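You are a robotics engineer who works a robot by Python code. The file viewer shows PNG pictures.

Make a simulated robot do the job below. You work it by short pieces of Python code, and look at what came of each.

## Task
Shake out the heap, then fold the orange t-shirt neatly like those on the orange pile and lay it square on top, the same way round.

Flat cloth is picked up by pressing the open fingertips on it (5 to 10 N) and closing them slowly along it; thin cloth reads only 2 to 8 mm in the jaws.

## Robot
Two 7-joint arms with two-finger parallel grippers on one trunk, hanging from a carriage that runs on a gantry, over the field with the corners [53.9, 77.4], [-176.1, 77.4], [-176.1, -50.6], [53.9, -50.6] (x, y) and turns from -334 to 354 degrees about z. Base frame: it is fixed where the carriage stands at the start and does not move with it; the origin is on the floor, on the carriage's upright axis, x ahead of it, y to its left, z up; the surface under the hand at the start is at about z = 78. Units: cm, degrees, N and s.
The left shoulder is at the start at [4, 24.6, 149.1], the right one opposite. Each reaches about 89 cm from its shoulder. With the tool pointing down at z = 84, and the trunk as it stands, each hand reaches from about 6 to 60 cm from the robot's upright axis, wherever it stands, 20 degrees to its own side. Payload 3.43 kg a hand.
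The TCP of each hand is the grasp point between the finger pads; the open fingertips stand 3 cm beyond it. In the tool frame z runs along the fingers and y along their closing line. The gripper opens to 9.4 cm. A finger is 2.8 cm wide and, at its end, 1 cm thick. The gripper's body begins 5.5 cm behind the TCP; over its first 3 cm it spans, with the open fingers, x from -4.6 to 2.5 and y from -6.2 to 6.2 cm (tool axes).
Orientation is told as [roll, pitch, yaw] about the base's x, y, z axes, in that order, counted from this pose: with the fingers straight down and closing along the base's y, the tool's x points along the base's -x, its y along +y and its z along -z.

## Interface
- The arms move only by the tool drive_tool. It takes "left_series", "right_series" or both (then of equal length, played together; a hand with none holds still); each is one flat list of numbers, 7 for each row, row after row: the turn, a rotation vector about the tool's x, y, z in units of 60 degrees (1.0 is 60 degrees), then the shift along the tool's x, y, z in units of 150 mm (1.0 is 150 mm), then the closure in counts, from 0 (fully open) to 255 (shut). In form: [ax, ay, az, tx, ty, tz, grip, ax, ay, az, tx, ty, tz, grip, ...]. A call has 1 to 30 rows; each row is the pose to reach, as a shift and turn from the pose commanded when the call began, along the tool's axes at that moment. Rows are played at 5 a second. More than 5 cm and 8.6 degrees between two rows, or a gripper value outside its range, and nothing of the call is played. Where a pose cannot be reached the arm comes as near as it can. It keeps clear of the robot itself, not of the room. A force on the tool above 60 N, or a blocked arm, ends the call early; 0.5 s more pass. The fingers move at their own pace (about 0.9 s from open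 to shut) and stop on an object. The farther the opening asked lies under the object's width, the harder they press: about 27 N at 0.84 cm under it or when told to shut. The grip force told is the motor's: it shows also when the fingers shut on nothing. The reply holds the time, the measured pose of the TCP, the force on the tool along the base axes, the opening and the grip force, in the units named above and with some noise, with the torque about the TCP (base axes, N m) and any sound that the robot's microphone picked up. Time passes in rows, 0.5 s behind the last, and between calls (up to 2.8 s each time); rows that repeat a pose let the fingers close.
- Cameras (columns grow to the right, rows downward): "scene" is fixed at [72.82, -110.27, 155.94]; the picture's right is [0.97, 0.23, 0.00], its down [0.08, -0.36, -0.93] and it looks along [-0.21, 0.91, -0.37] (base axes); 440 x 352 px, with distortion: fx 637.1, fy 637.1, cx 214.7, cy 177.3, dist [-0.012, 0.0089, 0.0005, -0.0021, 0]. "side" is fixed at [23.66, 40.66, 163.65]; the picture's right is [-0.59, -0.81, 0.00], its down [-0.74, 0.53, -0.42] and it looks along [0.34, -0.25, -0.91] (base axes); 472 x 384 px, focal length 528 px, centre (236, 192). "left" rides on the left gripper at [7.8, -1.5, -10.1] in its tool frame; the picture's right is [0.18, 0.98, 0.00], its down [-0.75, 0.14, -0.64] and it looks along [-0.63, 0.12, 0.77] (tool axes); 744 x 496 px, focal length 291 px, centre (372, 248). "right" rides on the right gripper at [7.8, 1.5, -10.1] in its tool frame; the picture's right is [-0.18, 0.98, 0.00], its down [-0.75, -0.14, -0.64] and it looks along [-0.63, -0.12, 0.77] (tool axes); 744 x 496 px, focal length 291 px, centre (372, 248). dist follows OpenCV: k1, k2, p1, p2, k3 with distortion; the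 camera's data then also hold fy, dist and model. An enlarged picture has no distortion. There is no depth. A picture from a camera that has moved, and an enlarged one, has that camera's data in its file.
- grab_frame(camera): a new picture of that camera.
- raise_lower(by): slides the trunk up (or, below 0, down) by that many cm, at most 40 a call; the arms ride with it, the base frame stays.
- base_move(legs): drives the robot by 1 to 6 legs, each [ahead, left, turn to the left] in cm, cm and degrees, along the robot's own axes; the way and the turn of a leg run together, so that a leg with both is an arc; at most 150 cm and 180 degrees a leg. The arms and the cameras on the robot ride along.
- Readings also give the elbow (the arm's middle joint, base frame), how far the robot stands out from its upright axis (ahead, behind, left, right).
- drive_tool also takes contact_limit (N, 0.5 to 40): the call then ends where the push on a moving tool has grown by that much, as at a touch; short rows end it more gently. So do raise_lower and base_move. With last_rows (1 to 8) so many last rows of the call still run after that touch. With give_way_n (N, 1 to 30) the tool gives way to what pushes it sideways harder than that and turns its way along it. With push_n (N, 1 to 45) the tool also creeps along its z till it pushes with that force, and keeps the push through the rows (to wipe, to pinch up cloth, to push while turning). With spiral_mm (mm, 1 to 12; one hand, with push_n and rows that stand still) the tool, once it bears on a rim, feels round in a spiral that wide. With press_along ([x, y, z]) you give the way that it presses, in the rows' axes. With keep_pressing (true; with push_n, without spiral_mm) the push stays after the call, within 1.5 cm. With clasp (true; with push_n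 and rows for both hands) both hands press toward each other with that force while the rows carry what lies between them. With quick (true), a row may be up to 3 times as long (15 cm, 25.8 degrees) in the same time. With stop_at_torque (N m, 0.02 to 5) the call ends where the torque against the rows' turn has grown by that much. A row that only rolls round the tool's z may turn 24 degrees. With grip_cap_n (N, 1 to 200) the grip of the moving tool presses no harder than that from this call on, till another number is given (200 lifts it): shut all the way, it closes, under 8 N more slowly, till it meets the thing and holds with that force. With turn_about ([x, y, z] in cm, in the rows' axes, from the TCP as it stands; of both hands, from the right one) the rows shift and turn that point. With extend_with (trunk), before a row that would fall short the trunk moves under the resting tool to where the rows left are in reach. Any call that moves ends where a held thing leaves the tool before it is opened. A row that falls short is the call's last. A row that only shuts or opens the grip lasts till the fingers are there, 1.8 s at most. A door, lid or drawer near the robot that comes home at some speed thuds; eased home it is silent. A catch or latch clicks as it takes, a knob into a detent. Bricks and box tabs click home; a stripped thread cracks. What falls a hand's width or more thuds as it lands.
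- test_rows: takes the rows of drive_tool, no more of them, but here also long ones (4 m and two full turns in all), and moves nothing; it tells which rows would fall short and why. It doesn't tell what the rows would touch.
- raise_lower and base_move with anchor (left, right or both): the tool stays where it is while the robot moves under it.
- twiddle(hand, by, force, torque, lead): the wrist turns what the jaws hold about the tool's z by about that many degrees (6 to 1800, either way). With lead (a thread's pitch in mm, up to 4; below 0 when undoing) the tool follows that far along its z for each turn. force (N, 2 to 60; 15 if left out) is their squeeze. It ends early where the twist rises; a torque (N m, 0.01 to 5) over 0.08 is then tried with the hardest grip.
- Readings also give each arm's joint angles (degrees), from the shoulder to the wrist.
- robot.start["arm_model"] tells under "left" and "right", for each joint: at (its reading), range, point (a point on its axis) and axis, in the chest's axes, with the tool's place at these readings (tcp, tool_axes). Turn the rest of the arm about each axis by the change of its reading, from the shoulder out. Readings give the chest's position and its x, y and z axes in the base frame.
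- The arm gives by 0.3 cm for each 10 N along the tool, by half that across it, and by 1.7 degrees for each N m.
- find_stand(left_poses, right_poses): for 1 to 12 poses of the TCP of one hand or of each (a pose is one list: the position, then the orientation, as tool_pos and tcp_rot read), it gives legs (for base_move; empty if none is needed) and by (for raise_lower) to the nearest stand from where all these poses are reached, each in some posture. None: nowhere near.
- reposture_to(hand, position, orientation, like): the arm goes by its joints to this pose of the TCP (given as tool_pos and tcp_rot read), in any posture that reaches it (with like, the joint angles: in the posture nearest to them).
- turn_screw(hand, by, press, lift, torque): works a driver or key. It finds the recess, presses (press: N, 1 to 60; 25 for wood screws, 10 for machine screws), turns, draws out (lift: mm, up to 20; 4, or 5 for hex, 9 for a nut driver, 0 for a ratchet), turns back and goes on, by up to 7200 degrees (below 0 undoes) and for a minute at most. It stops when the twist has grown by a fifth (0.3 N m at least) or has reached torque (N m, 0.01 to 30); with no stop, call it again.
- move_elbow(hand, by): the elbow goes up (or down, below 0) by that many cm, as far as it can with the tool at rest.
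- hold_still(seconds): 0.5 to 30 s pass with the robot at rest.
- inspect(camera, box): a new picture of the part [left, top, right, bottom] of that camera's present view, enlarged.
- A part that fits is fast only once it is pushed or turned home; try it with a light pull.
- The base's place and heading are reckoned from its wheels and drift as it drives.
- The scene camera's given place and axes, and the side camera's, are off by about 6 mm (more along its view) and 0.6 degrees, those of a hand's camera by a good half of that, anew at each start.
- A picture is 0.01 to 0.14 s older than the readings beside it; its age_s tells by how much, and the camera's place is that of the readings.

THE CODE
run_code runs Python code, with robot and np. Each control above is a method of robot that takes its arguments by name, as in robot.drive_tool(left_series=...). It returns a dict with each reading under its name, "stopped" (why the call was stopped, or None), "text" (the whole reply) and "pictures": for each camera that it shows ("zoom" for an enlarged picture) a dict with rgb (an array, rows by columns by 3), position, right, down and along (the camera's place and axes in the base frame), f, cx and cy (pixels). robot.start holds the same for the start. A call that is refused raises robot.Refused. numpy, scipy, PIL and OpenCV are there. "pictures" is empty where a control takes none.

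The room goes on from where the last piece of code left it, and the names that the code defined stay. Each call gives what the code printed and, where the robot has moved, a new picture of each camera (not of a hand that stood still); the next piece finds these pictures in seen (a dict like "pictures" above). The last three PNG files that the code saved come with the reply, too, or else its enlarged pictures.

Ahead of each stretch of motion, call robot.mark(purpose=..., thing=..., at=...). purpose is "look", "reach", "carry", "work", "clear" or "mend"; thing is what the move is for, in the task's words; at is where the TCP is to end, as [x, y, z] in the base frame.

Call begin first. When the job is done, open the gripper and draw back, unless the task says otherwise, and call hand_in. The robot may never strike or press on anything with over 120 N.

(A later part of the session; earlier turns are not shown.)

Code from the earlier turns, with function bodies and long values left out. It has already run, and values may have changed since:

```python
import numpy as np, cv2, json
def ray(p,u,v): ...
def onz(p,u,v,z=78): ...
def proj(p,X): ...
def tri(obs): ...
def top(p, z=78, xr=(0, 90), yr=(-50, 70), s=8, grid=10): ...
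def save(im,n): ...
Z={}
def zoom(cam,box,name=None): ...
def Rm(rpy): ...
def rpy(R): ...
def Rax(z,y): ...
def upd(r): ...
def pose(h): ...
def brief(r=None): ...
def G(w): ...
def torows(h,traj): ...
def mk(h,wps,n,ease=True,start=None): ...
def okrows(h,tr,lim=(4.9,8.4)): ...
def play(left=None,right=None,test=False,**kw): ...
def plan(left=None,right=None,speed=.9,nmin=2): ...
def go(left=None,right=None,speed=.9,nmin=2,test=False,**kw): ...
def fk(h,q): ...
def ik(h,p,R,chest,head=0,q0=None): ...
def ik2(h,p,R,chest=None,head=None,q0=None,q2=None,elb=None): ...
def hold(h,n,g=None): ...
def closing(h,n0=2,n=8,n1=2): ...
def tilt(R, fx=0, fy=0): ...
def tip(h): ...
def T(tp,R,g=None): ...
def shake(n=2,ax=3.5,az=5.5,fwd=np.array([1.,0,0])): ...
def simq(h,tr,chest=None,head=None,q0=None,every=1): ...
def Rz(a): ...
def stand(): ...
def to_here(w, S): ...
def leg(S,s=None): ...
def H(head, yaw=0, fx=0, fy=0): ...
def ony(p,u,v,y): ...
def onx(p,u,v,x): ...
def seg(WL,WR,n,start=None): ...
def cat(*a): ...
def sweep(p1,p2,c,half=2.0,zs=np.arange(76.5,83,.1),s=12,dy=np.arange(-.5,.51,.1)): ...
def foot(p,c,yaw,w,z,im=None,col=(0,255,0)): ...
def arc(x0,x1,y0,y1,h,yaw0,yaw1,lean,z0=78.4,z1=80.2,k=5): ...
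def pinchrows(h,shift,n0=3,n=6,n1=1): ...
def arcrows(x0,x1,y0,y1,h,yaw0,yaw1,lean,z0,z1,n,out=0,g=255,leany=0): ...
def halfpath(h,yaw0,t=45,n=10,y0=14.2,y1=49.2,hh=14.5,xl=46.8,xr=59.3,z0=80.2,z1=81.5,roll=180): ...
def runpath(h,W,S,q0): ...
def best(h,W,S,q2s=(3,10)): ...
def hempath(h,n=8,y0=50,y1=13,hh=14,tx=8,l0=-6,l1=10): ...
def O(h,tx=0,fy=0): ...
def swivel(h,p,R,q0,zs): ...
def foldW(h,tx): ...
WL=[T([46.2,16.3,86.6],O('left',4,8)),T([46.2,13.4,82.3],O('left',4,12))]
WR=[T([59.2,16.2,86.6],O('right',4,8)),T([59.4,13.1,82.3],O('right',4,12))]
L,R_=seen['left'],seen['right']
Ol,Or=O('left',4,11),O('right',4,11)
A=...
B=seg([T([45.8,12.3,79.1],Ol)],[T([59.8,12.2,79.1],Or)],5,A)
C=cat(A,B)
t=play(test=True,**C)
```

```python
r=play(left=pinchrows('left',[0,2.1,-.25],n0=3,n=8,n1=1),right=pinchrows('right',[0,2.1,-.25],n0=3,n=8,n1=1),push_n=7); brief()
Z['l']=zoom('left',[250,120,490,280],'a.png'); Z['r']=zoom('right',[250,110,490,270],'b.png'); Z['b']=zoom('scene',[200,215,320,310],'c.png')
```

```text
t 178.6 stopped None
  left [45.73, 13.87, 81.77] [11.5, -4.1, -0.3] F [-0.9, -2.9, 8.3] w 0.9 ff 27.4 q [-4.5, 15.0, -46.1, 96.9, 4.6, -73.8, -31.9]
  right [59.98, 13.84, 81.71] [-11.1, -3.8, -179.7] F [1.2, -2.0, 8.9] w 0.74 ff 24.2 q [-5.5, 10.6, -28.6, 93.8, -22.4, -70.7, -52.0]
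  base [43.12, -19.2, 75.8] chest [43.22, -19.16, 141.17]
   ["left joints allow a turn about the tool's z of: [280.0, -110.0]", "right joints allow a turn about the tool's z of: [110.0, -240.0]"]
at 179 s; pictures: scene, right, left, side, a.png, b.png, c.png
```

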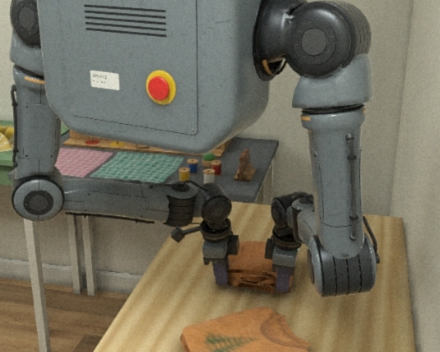

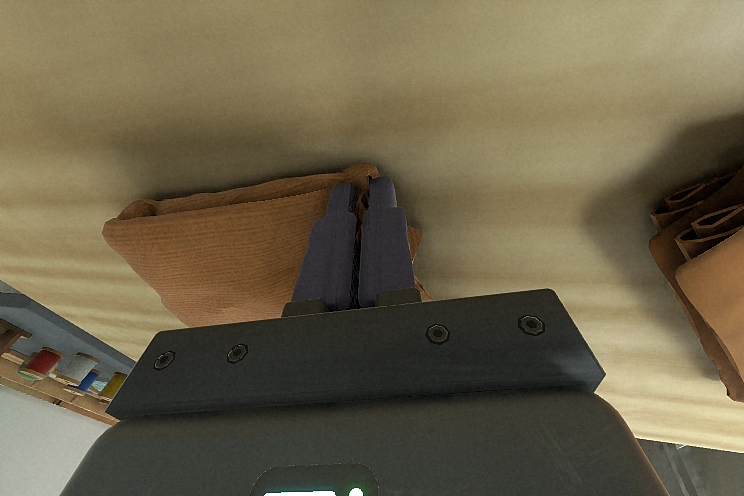

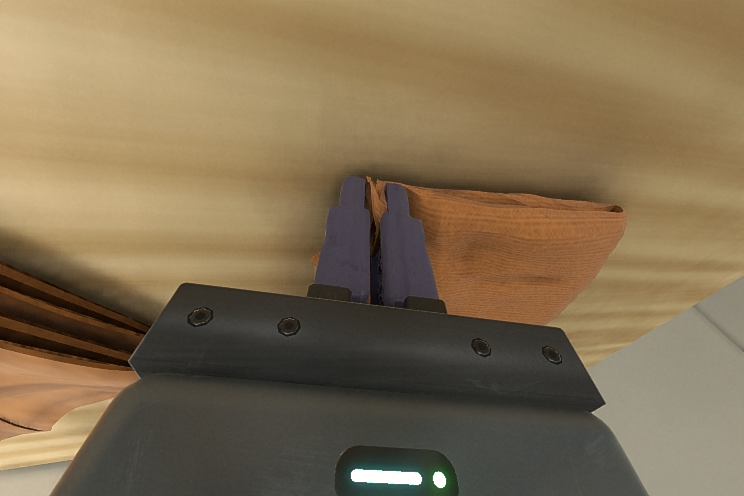

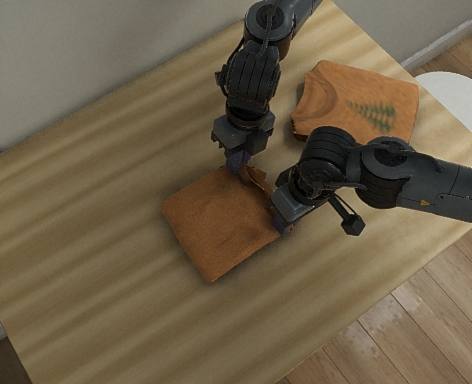

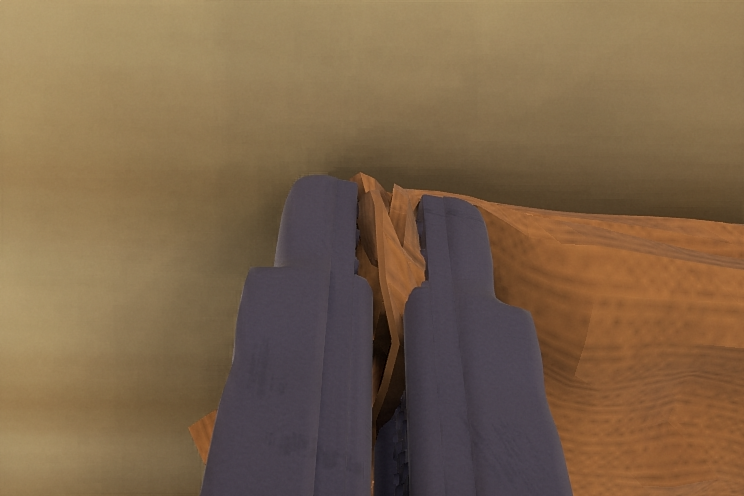

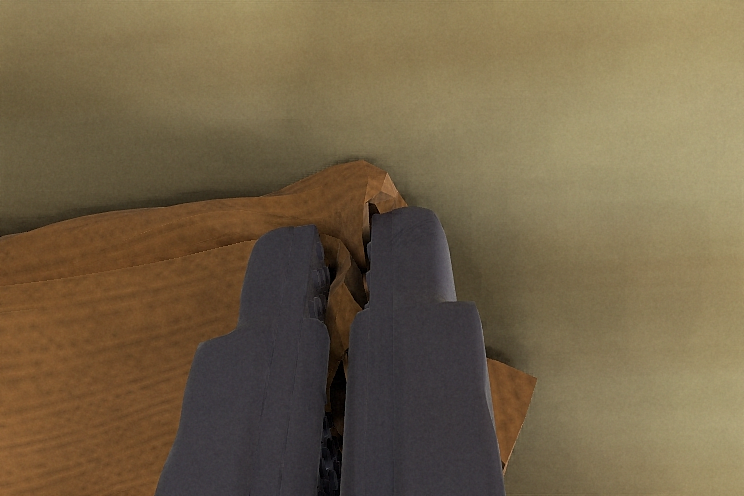

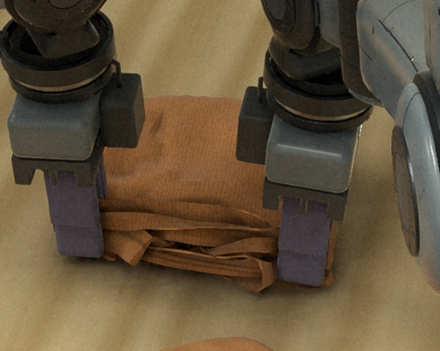

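```python
tl,tr_=tip('left'),tip('right'); print(tl,tr_)
WL=[T(tl+[0,.6,3],O('left',4,11),255),T(tl+[0,5,10],O('left',4,10))]
WR=[T(tr_+[0,.6,3],O('right',4,11),255),T(tr_+[0,5,10],O('right',4,10))]
C=seg(WL,WR,9); t=play(test=True,**C)
if 'short' not in t['text']:
    robot.mark(purpose='carry',thing='folded orange t-shirt onto the pile',at=[64.5,-11.5,87])
    r=play(**C); brief()
    Z['l']=zoom('left',[250,80,550,280],'a.png'); Z['r']=zoom('right',[200,80,500,280],'b.png'); Z['b']=zoom('scene',[200,200,320,300],'c.png')
```

```text
[45.9433151  14.46699508 78.83774941] [59.78187628 14.41653643 78.77259422]
every row is in reach
t 180.9 stopped None
  left [45.64, 18.99, 91.52] [9.9, -4.0, -0.6] F [0.2, -0.8, 0.1] w 0.83 ff 27.3 q [-4.3, 8.2, -32.4, 107.6, -2.6, -89.9, -39.8]
  right [60.02, 18.86, 91.48] [-9.9, -4.2, -179.7] F [-0.1, -0.2, 0.8] w 0.67 ff 21.9 q [-2.6, -3.2, -15.1, 101.1, -32.5, -89.3, -57.1]
  base [43.12, -19.2, 75.8] chest [43.21, -19.16, 141.17]
   ["left joints allow a turn about the tool's z of: [190.0, -270.0]", "right joints allow a turn about the tool's z of: [320.0, -160.0]"]
at 183 s; pictures: scene, right, left, side, a.png, b.png, c.png
```

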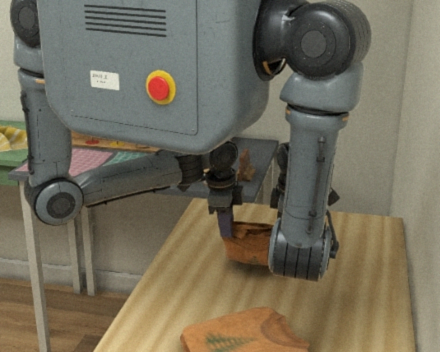

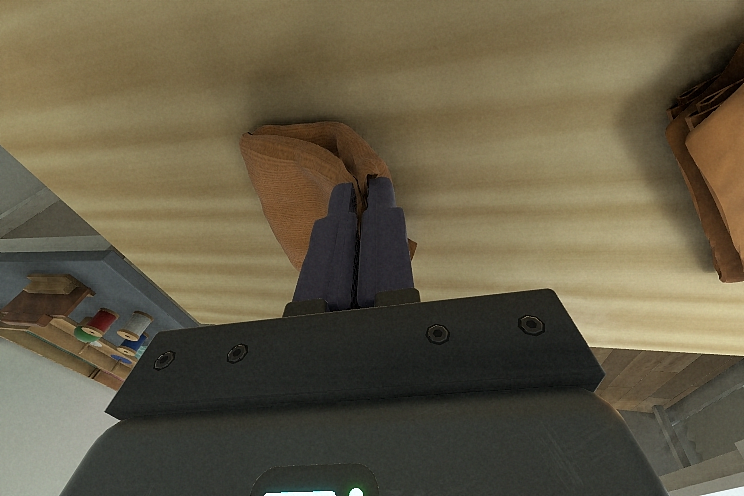

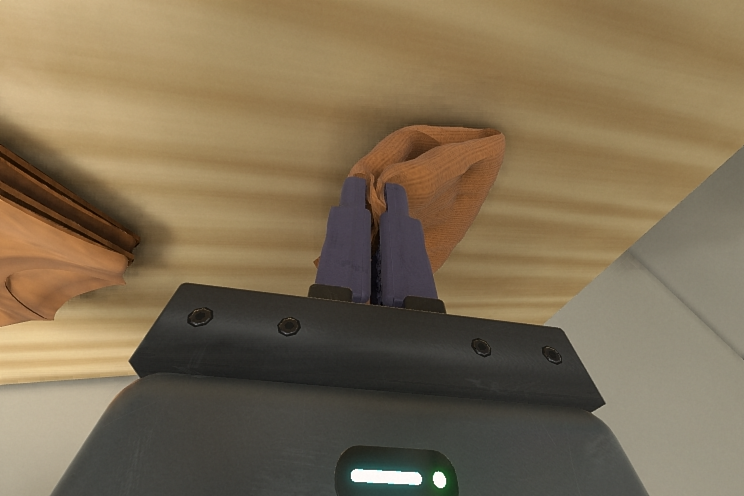

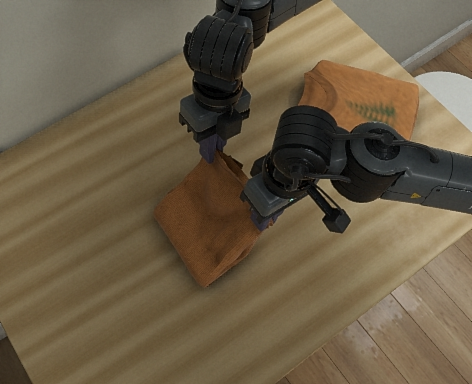

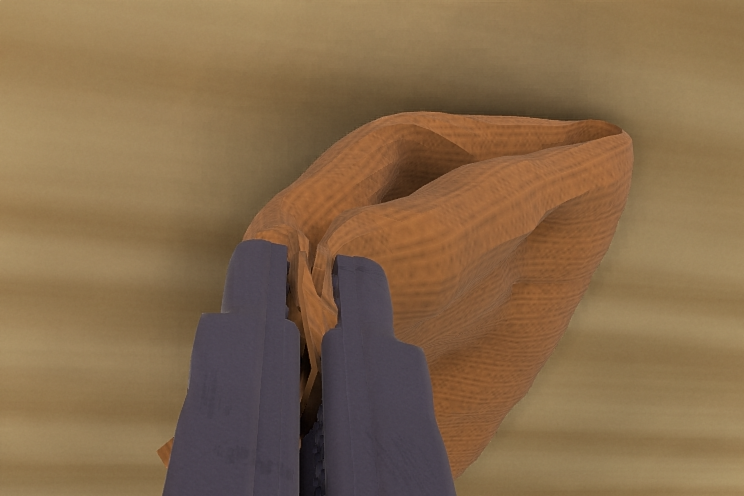

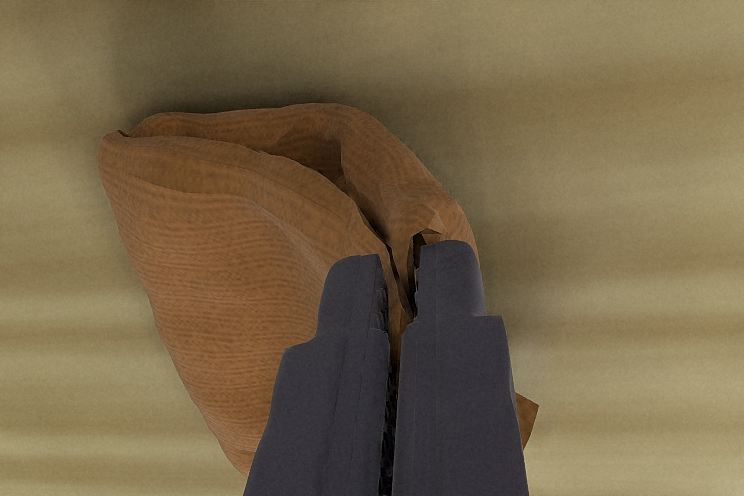

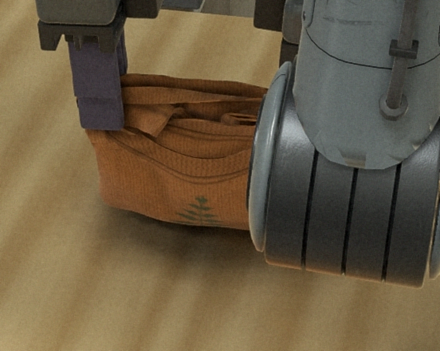

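```python
half=(tip('right')[0]-tip('left')[0])/2; print(half)
def pair(c,z,ang,lean,tx=4,g=255):
    # hands side by side across direction ang, fingertips' middle at c
    u=np.array([np.cos(np.radians(ang)),np.sin(np.radians(ang)),0]); v=np.array([-u[1],u[0],0]); M=Rz(ang-90)
    c=np.array([c[0],c[1],z],float)
    return T(c+v*half,M@O('left',tx,lean),g),T(c-v*half,M@O('right',tx,lean),g)
s=stand(); uh=np.array([np.cos(np.radians(s[2])),np.sin(np.radians(s[2]))])
PA=35.8; up_=np.array([np.cos(np.radians(PA)),np.sin(np.radians(PA))]); F0=np.array([47.2,-16.3])
for ahead,dz in ((33,9.5),(35,9.5)):
    w0=pair(s[:2]+uh*ahead,102.5-dz,s[2],10,3)
    b=F0+up_*(.6-ahead); SC=[b[0],b[1],PA,141.17+dz]
    lay=[pair(F0+up_*a,z,PA,l,3) for a,z,l in ((1,101,10),(5,98,8),(11,92.5,3),(15.3,88,-4),(17.5,85,-10))]
    WL=[w0[0]]+[to_here(w[0],SC) for w in lay]; WR=[w0[1]]+[to_here(w[1],SC) for w in lay]
    Tt=plan(left=WL,right=WR,speed=.7); print(ahead,len(Tt['left'])); play(test=True,**Tt)
    for h in Tt: print(h,[ (int(x[0][1]),int(x[0][3]),int(x[0][5])) for x in simq(h,Tt[h])])
```

```text
6.974658130972408
33 12
every row is in reach
left [(9, 111, -92), (10, 117, -95), (10, 121, -96), (10, 118, -94), (6, 111, -92), (2, 103, -91), (-1, 95, -89), (-3, 85, -87), (-5, 74, -85), (-7, 59, -82), (-9, 43, -78), (-10, 36, -76)]
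right [(-3, 105, -91), (-2, 114, -95), (2, 119, -97), (5, 119, -96), (4, 112, -93), (1, 104, -91), (-1, 95, -89), (-2, 86, -86), (-4, 73, -84), (-6, 58, -81), (-7, 41, -77), (-8, 33, -74)]
35 12
every row is in reach
left [(8, 110, -92), (8, 116, -95), (8, 118, -97), (7, 115, -94), (4, 108, -92), (1, 100, -90), (-2, 91, -88), (-4, 82, -86), (-6, 69, -84), (-8, 53, -80), (-10, 34, -75), (-11, 22, -70)]
right [(-3, 105, -92), (-2, 113, -95), (1, 117, -97), (3, 114, -94), (1, 107, -93), (0, 99, -91), (-2, 90, -88), (-3, 80, -86), (-5, 68, -83), (-6, 51, -79), (-9, 31, -73), (-10, 19, -68)]
at 188 s; pictures: scene, side
```

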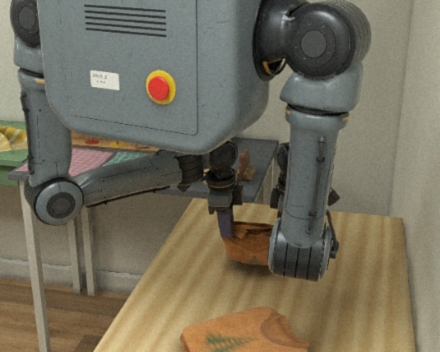

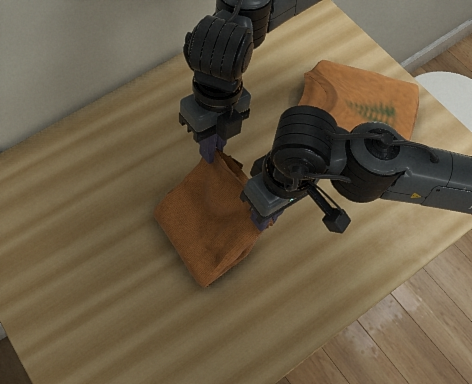

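```python
w0=pair(s[:2]+uh*32.6,93,s[2],10,3.5)
C=seg([w0[0]],[w0[1]],8); t=play(test=True,**C)
if 'short' not in t['text']:
    robot.mark(purpose='carry',thing='folded orange t-shirt onto the pile',at=[65.8,-11.4,88])
    r=play(**C); r=upd(robot.raise_lower(by=10.5)); brief()
    Z['b']=zoom('scene',[180,140,340,290],'c.png')
    L=robot.grab_frame(camera='left')['pictures']['left']; R_=robot.grab_frame(camera='right')['pictures']['right']
    print(tip('left'),tip('right'))
```

```text
every row is in reach
t 196.2 stopped None
  left [44.04, 13.67, 106.4] [9.9, -3.3, -14.4] F [-0.2, -1.5, -0.2] w 0.83 ff 26.8 q [-12.1, 9.7, -31.4, 121.3, -8.1, -95.9, -48.9]
  right [57.91, 10.12, 106.38] [-9.9, -3.5, 166.4] F [-0.2, 0.3, 1.7] w 0.67 ff 21.5 q [-13.6, 5.3, -26.0, 120.7, -23.6, -96.2, -40.9]
  base [43.12, -19.2, 75.8] chest [43.2, -19.16, 151.68]
[ 44.33304701  14.12727563 103.4495725 ] [ 57.85592361  10.66374912 103.4301843 ]
at 197 s; pictures: scene, right, left, side, c.png
```

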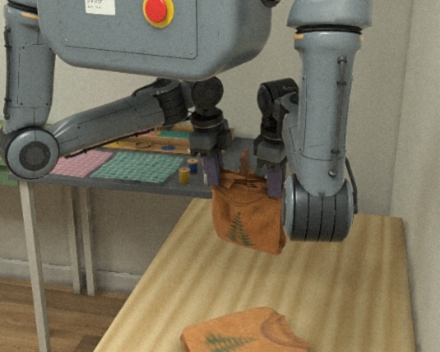

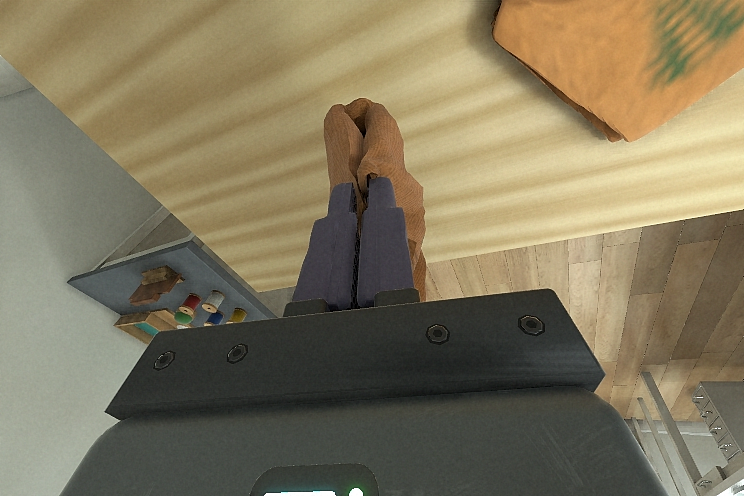

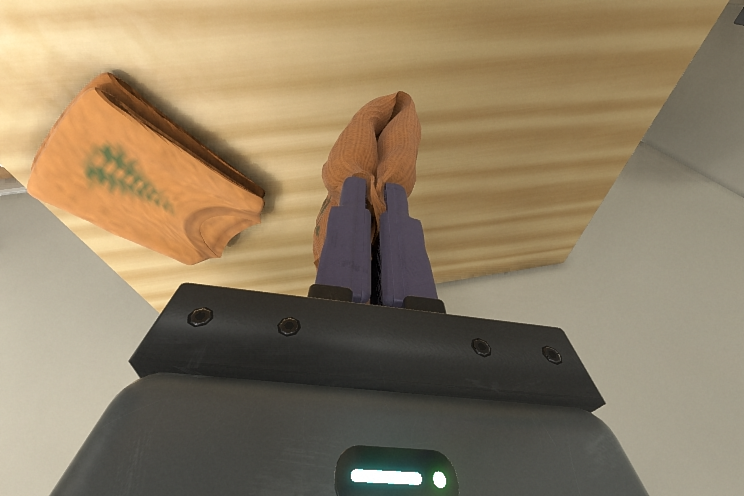

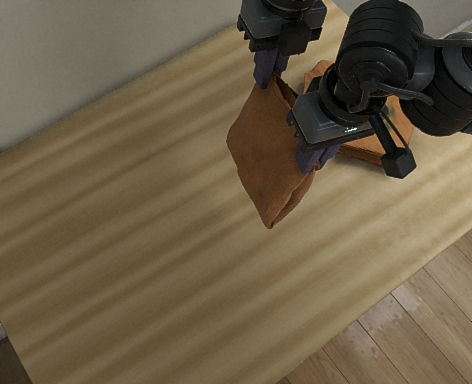

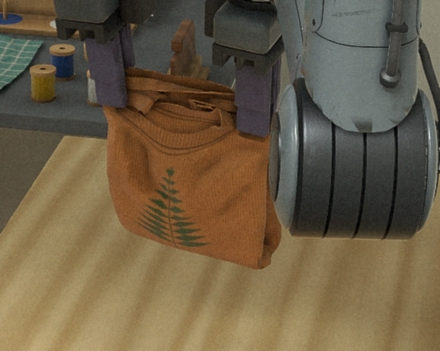

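```python
L,R_,S_=seen['left'],seen['right'],seen['side']
print('bottom L',tri([(L,402,92),(S_,270,229),(Z['b'],130,230)]),'bottom R',tri([(R_,360,99),(S_,228,140),(Z['b'],264,268)]))
print('pile BL',tri([(L,92,86),(R_,630,141)]),'BR',onz(L,27,190,81.7).round(1),'collar tips',onz(L,261,220,81.2).round(1),onz(L,221,256,81.2).round(1))
```

```text
bottom L (array([44.16, 19.52, 87.77]), array([0.16, 0.2 , 0.07])) bottom R (array([59.3 , 14.85, 87.84]), array([0.83, 1.47, 0.98]))
pile BL (array([42.83, -9.48, 81.14]), array([0.11, 0.11])) BR [ 52.2 -22.6  81.7] collar tips [61.4  0.7 81.2] [67.2 -7.3 81.2]
at 197 s; pictures: none, as the robot has not moved
```

```python
b=F0+up_*(-3.5-32.6); SC=[b[0],b[1],PA]; print(SC,leg(SC))
r=upd(robot.base_move(legs=[leg(SC)])); brief(); print(tip('left'),tip('right'))
```

```text
[np.float64(17.920596134485308), np.float64(-37.41697206703848), 35.8] [-29.83323767364349, 10.820894175161918, -40.0]
t 199.4 stopped None
  left [39.81, -12.86, 106.48] [9.9, -3.3, -54.8] F [-0.1, -0.4, -0.6] w 0.8 ff 25.8 q [-12.1, 9.6, -31.3, 121.4, -8.1, -96.0, -49.0]
  right [48.05, -24.55, 106.42] [-10.2, -3.2, 125.7] F [-0.1, 0.0, 0.9] w 0.67 ff 21.4 q [-13.2, 5.9, -26.6, 120.7, -23.5, -96.2, -39.9]
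  base [17.73, -37.11, 35.5] chest [17.86, -37.33, 151.68]
[ 40.32953596 -12.7016967  103.5295725 ] [ 48.3852448  -24.10614542 103.47201696]
at 200 s; pictures: scene, right, left, side
```

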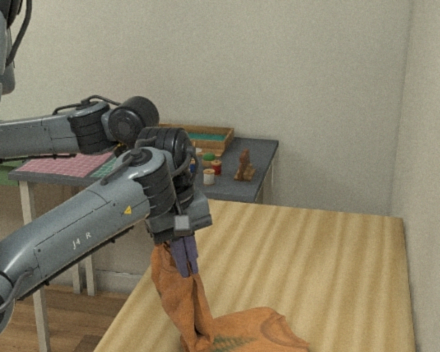

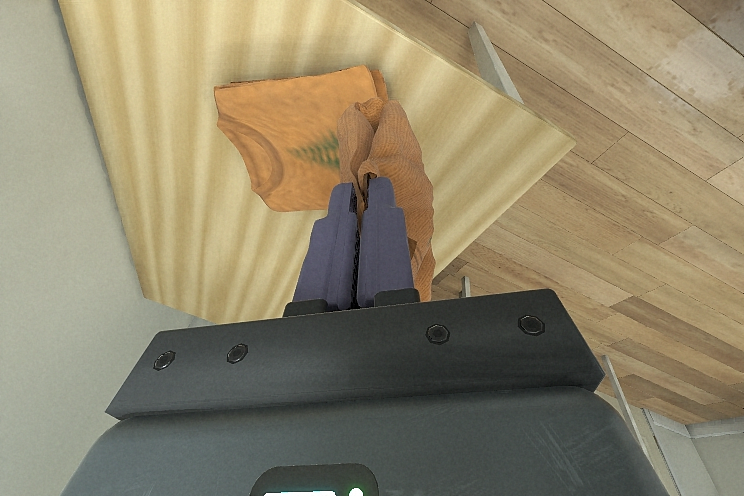

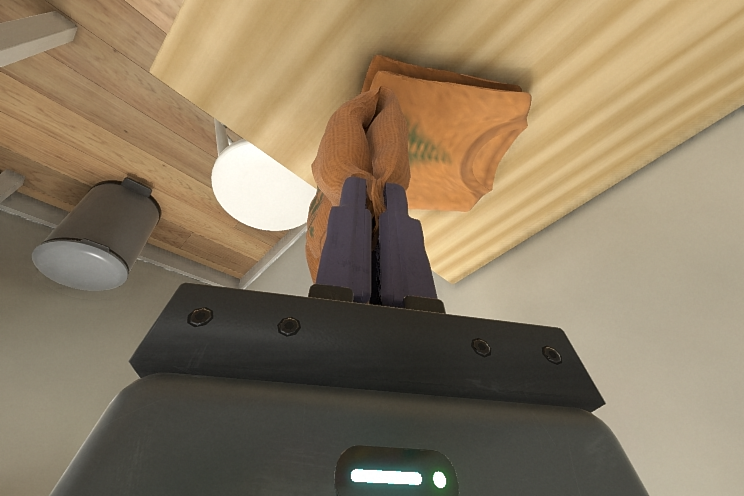

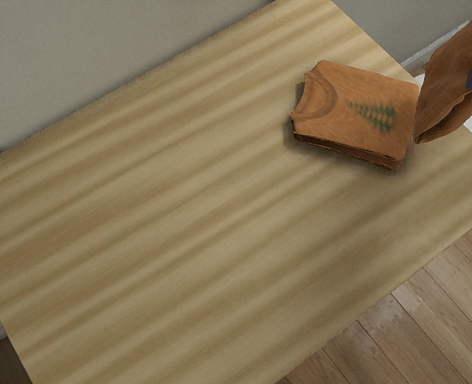

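```python
Z['l']=zoom('left',[300,40,570,220],'a.png'); Z['r']=zoom('right',[190,45,460,225],'b.png'); Z['s']=zoom('side',[340,20,472,180],'c.png')
```

```text
at 205 s; pictures: a.png, b.png, c.png
```

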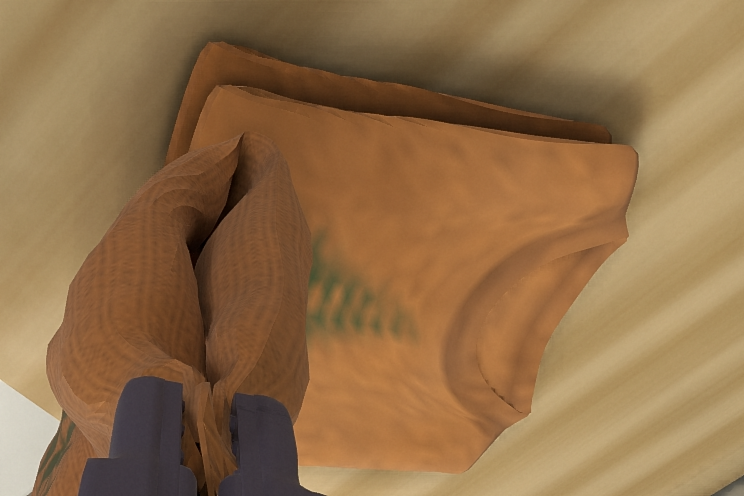

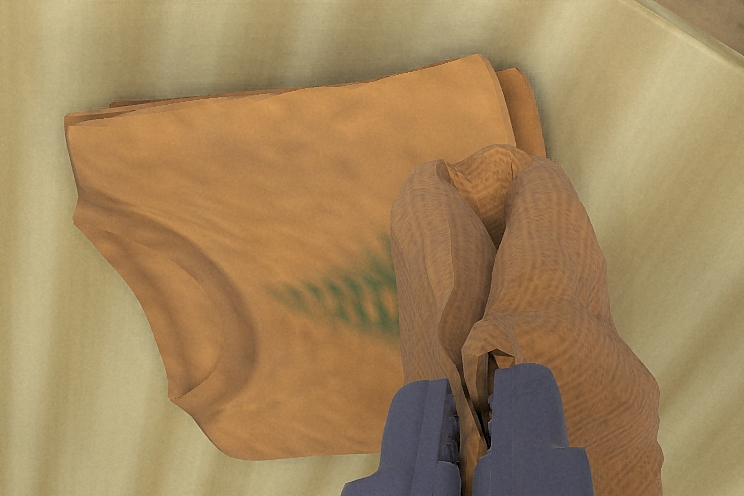

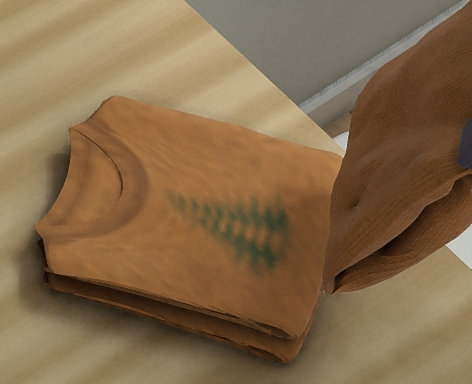

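```python
l,r_,s_=Z['l'],Z['r'],Z['s']
brief()
cL=tri([(l,628,238),(r_,170,400)]); cR=tri([(l,530,413),(r_,75,220)]); print('collar',cL,cR)
print('fern tip',tri([(l,412,328),(r_,272,293)]))
pts=dict(BL=onz(l,217,86,81.6),BR=onz(r_,487,56,81.6),SL=onz(l,637,149,81.4),SR=onz(r_,65,124,81.4),BL0=onz(l,208,43,79.3),BR0=onz(r_,523,70,79.3),SL0=onz(l,610,128,79.3),cL=cL[0],cR=cR[0])
vp=np.array([-up_[1],up_[0]])
def sv(p): d=np.array(p[:2])-F0; return np.round([d@up_,d@vp,p[2]],2)
for k,p in pts.items(): print(k,p.round(2),sv(p))
b=tri([(l,243,134),(s_,328,290)]); print('bottom L',b,sv(b[0]))
print('bottom R',[sv(onz(r_,495,148,z)) for z in (86,87.5)])
print('tips',sv(tip('left')),sv(tip('right')))
```

```text
t 199.4 stopped None
  left [39.81, -12.86, 106.48] [9.9, -3.3, -54.8] F [-0.1, -0.4, -0.6] w 0.8 ff 25.8 q [-12.1, 9.6, -31.3, 121.4, -8.1, -96.0, -49.0]
  right [48.05, -24.55, 106.42] [-10.2, -3.2, 125.7] F [-0.1, 0.0, 0.9] w 0.67 ff 21.4 q [-13.2, 5.9, -26.6, 120.7, -23.5, -96.2, -39.9]
  base [17.73, -37.11, 35.5] chest [17.86, -37.33, 151.68]
collar (array([62.12,  0.31, 80.85]), array([0.01, 0.01])) (array([68.  , -7.82, 80.59]), array([0.07, 0.07]))
fern tip (array([57.95, -9.53, 81.14]), array([0.16, 0.16]))
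BL [42.82 -9.31 81.6 ] [ 0.53  8.24 81.6 ]
BR [ 52.54 -23.47  81.6 ] [ 0.14 -8.94 81.6 ]
SL [57.98  2.04 81.4 ] [19.48  8.57 81.4 ]
SR [ 68.12 -12.81  81.4 ] [19.01 -9.4  81.4 ]
BL0 [42.17 -8.65 79.3 ] [ 0.4   9.15 79.3 ]
BR0 [ 51.19 -23.02  79.3 ] [-0.7  -7.78 79.3 ]
SL0 [57.67  2.07 79.3 ] [19.24  8.78 79.3 ]
cL [62.12  0.31 80.85] [21.82  4.74 80.85]
cR [68.   -7.82 80.59] [21.83 -5.29 80.59]
bottom L (array([42.75, -9.41, 87.15]), array([0.02, 0.02])) [ 0.42  8.19 87.15]
bottom R [array([-0.54, -7.  , 86.  ]), array([-0.89, -7.43, 87.5 ])]
tips [ -3.47   6.94 103.53] [ -3.6   -7.02 103.47]
at 205 s; pictures: none, as the robot has not moved
```

```python
def P(a,v,z,lean,ang=PA+1,g=255,tx=3.5): return pair(F0+up_*a+vp*v,z,ang,lean,tx,g)
robot.mark(purpose='carry',thing='lay the folded t-shirt square on the pile',at=[65.6,-12,88])
r=upd(robot.raise_lower(by=-5.8))
lay=[P(0.5,-.55,97.2,8),P(4,-.65,96,6),P(7.5,-.65,94,4)]
C=seg([w[0] for w in lay],[w[1] for w in lay],9); t=play(test=True,**C)
if 'short' not in t['text']:
    r=play(**C); brief()
    Z['l']=zoom('left',[200,40,530,260],'a.png'); Z['r']=zoom('right',[210,45,540,265],'b.png'); Z['s']=zoom('side',[280,20,472,190],'c.png')
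```

```text
every row is in reach
t 209.4 stopped None
  left [49.16, -6.81, 96.97] [4.5, -3.5, -53.3] F [-0.4, -1.1, -0.7] w 0.8 ff 25.8 q [2.4, -3.4, -20.2, 97.2, -9.2, -95.2, -59.1]
  right [57.78, -18.27, 96.89] [-4.2, -3.4, 126.7] F [-0.3, -0.6, 0.7] w 0.67 ff 21.6 q [3.0, -5.5, -14.8, 95.8, -23.0, -95.7, -53.6]
  base [17.69, -37.13, 35.5] chest [17.82, -37.35, 145.88]
   ["left joints allow a turn about the tool's z of: [120.0, -300.0]", "right joints allow a turn about the tool's z of: [300.0, -90.0]"]
at 210 s; pictures: scene, right, left, side, a.png, b.png, c.png
```

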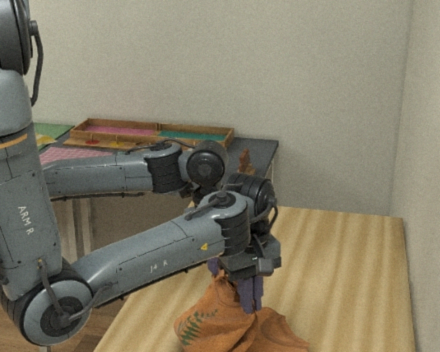

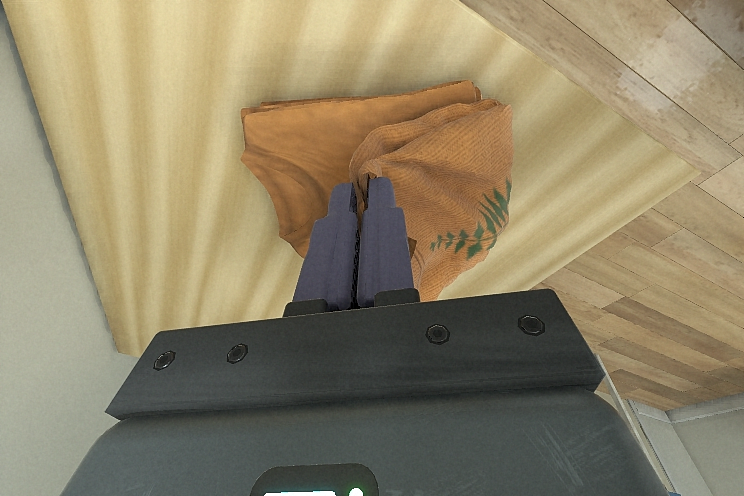

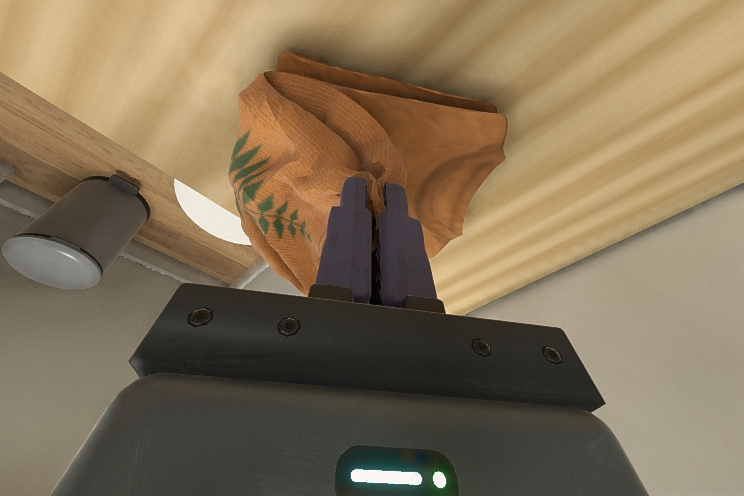

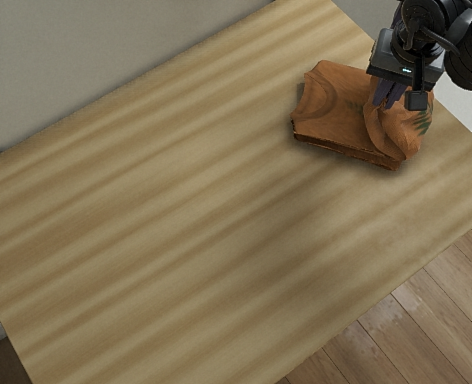

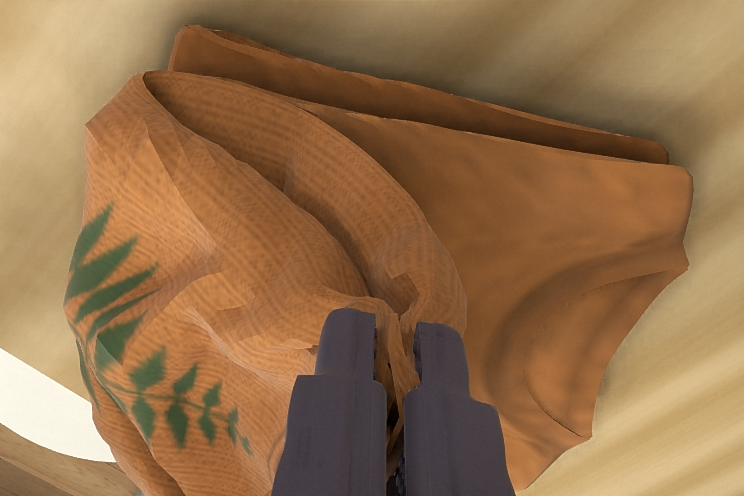

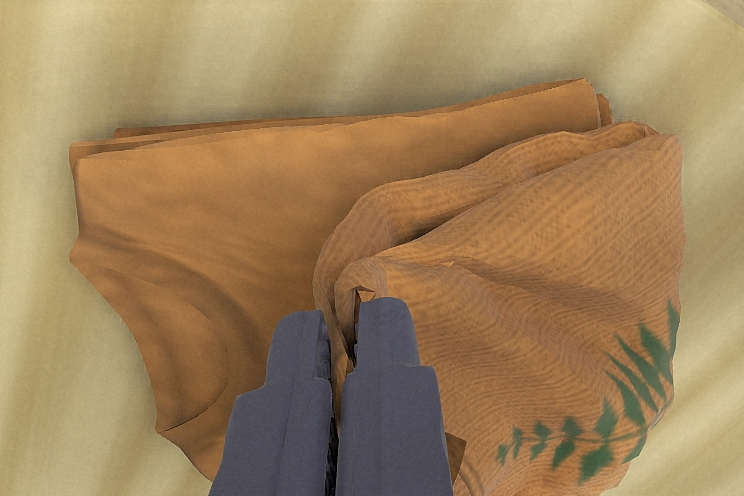

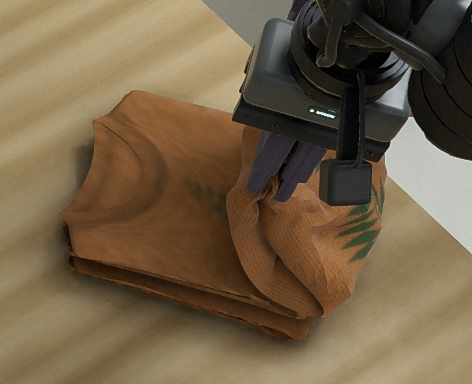

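```python
lay=[P(12,-.8,91,0),P(15.3,-.85,87.8,-5),P(16.8,-.85,85,-9)]
C=seg([w[0] for w in lay],[w[1] for w in lay],10); t=play(test=True,**C)
if 'short' not in t['text']:
    r=play(**C); brief()
    Z['l']=zoom('left',[110,70,470,310],'a.png'); Z['r']=zoom('right',[280,70,640,310],'b.png'); Z['s']=zoom('side',[260,20,452,190],'c.png')
```

```text
every row is in reach
t 212.4 stopped None
  left [57.43, -1.26, 87.89] [-9.2, -3.7, -53.0] F [-1.0, -0.7, 1.2] w 0.77 ff 25.8 q [30.8, -10.8, -8.6, 42.6, -9.4, -82.6, -66.0]
  right [65.94, -12.58, 88.0] [8.9, -3.7, 126.8] F [-0.1, -0.3, 0.5] w 0.64 ff 20.7 q [32.5, -9.0, -9.0, 40.7, -18.6, -81.7, -61.1]
  base [17.69, -37.13, 35.5] chest [17.81, -37.36, 145.88]
   ["left joints allow a turn about the tool's z of: [150.0, -70.0]", "right joints allow a turn about the tool's z of: [110.0, -140.0]"]
at 215 s; pictures: scene, right, left, side, a.png, b.png, c.png
```

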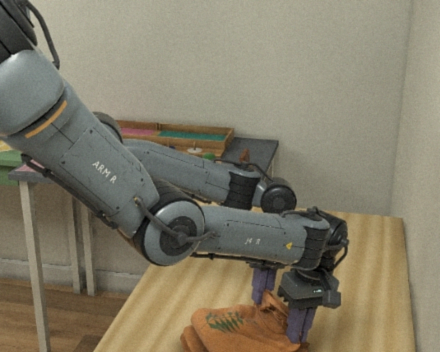

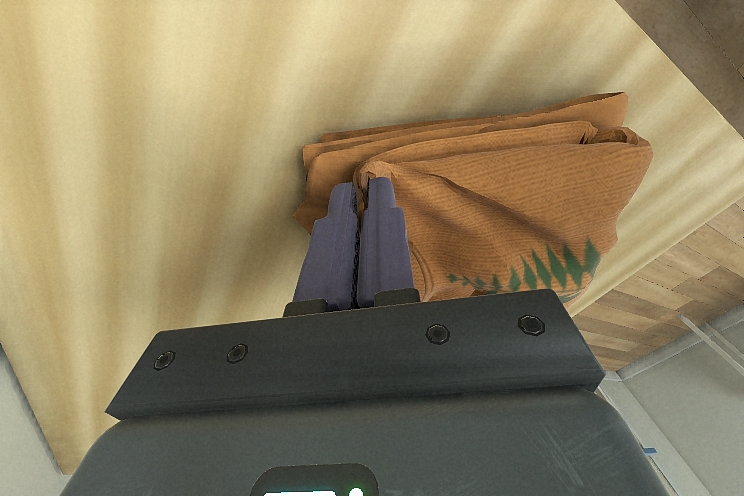

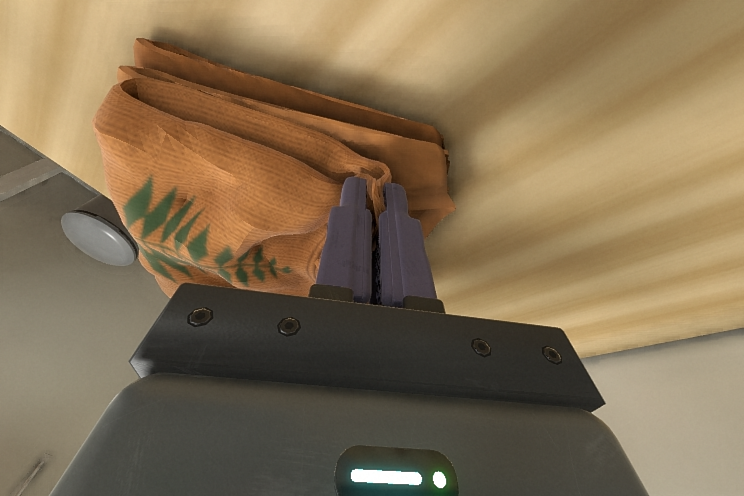

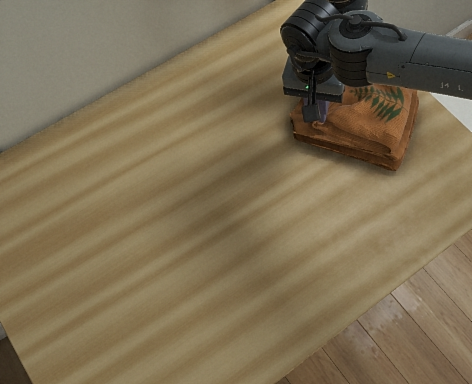

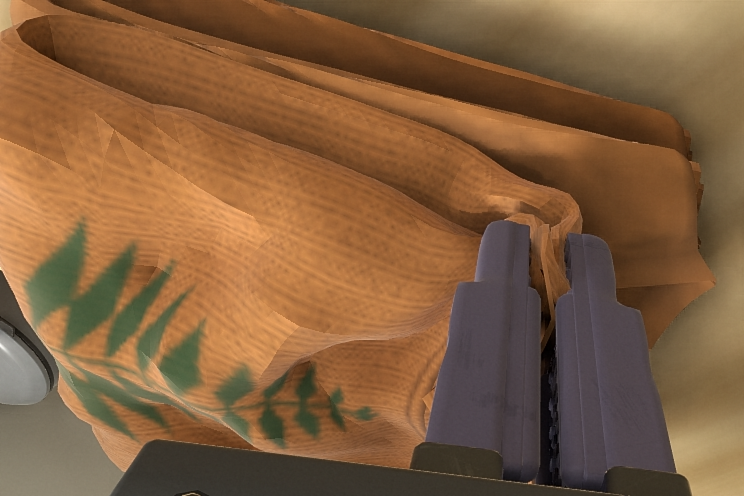

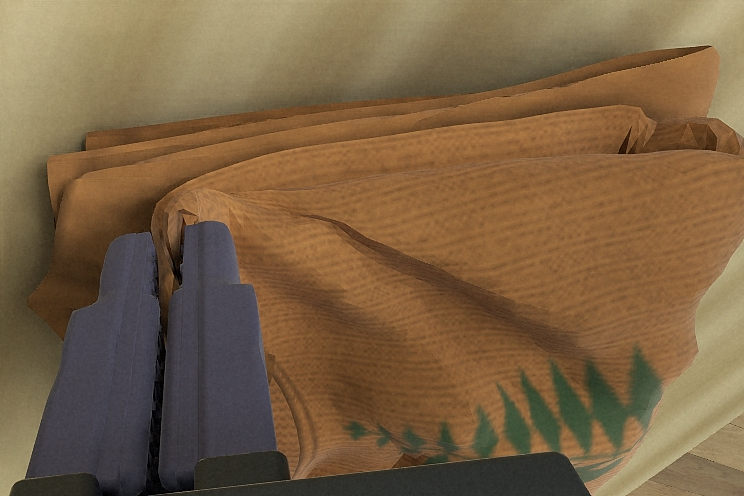

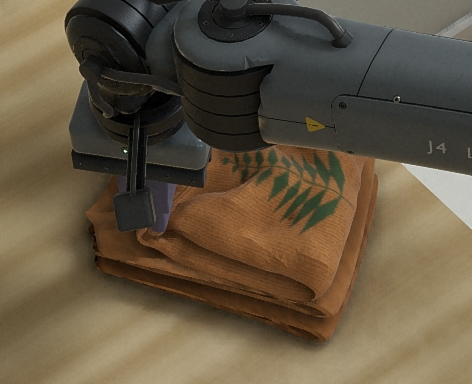

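```python
l,r_,s_=Z['l'],Z['r'],Z['s']
b=tri([(l,22,20),(s_,318,300)]); print('fold L',b,sv(b[0]))
b=tri([(l,368,414),(r_,355,430),(s_,226,160)]); print('fern tip',b,sv(b[0]))
b=tri([(l,83,221),(s_,290,232)]); print('leaf L',b,sv(b[0]))
print('fold R',[sv(onz(seen['right'],651,148,z)) for z in (83,84,85)],'hem half R',[sv(onz(r_,630,106,z)) for z in (82.3,83)],'side L',sv(onz(l,300,80,82.5)))
print('pile now',sv(onz(seen['left'],119,68,81.4)),sv(onz(r_,716,48,81.4)),sv(onz(l,698,163,81.2)),sv(onz(r_,68,183,81.2)))
```

```text
fold L (array([44.27, -8.24, 82.63]), array([0.34, 0.34])) [ 2.34  8.25 82.63]
fern tip (array([57.36, -9.34, 85.18]), array([0.28, 0.11, 0.26])) [12.31 -0.3  85.18]
leaf L (array([48.81, -7.88, 86.9 ]), array([0.27, 0.27])) [ 6.23  5.89 86.9 ]
fold R [array([-1.04, -5.76, 83.  ]), array([ 0.23, -6.48, 84.  ]), array([ 1.5 , -7.21, 85.  ])] hem half R [array([ 3.59, -8.18, 82.3 ]), array([ 4.23, -8.55, 83.  ])] side L [ 9.39  8.21 82.5 ]
pile now [ 0.89  8.01 81.4 ] [ 0.64 -8.87 81.4 ] [19.9  8.3 81.2] [19.52 -9.11 81.2 ]
at 215 s; pictures: none, as the robot has not moved
```

```python
r=upd(robot.raise_lower(by=-1.8))
rows=[P(17.0,-.85,83.1,-11),P(17.3,-.85,83.1,-13,g=G(1.6)),P(17.9,-.85,83.2,-13,g=G(2.8)),P(18.6,-.85,83.4,-13,g=G(4.2)),P(19.2,-.85,83.6,-12,g=G(5.4)),P(19.3,-.85,83.8,-11,g=G(5.6))]
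A={'left':[w[0] for w in rows],'right':[w[1] for w in rows]}
up2=[P(19.8,-.85,88,-8,g=G(5.6)),P(17,-.85,95,0,g=G(5.6))]
B=seg([w[0] for w in up2],[w[1] for w in up2],7,A); C=cat(A,B)
print([okrows(h,C[h]) for h in C]); t=play(test=True,**C)
if 'short' not in t['text']:
    robot.mark(purpose='clear',thing='folded t-shirt on the pile',at=[65.7,-12.6,98])
    r=play(**C); brief()
    Z['l']=zoom('left',[170,40,470,240],'a.png'); Z['r']=zoom('right',[270,40,570,240],'b.png'); Z['s']=zoom('side',[270,30,452,185],'c.png')
```

```text
[True, True]
every row is in reach
t 223.6 stopped None
  left [57.1, -1.32, 97.92] [0.0, -3.6, -53.3] F [0.2, -0.6, -0.3] w 5.44 ff 0.1 q [20.1, -9.9, -11.8, 77.8, -10.6, -98.7, -63.6]
  right [65.83, -12.64, 97.89] [0.0, -3.3, 127.0] F [0.8, -0.1, 0.9] w 5.7 ff 0.2 q [21.1, -9.8, -10.4, 76.5, -13.0, -98.6, -65.8]
  base [17.69, -37.13, 35.5] chest [17.81, -37.36, 144.09]
   ["left joints allow a turn about the tool's z of: [170.0, -310.0]", "right joints allow a turn about the tool's z of: [310.0, -160.0]"]
at 224 s; pictures: scene, right, left, side, a.png, b.png, c.png
```

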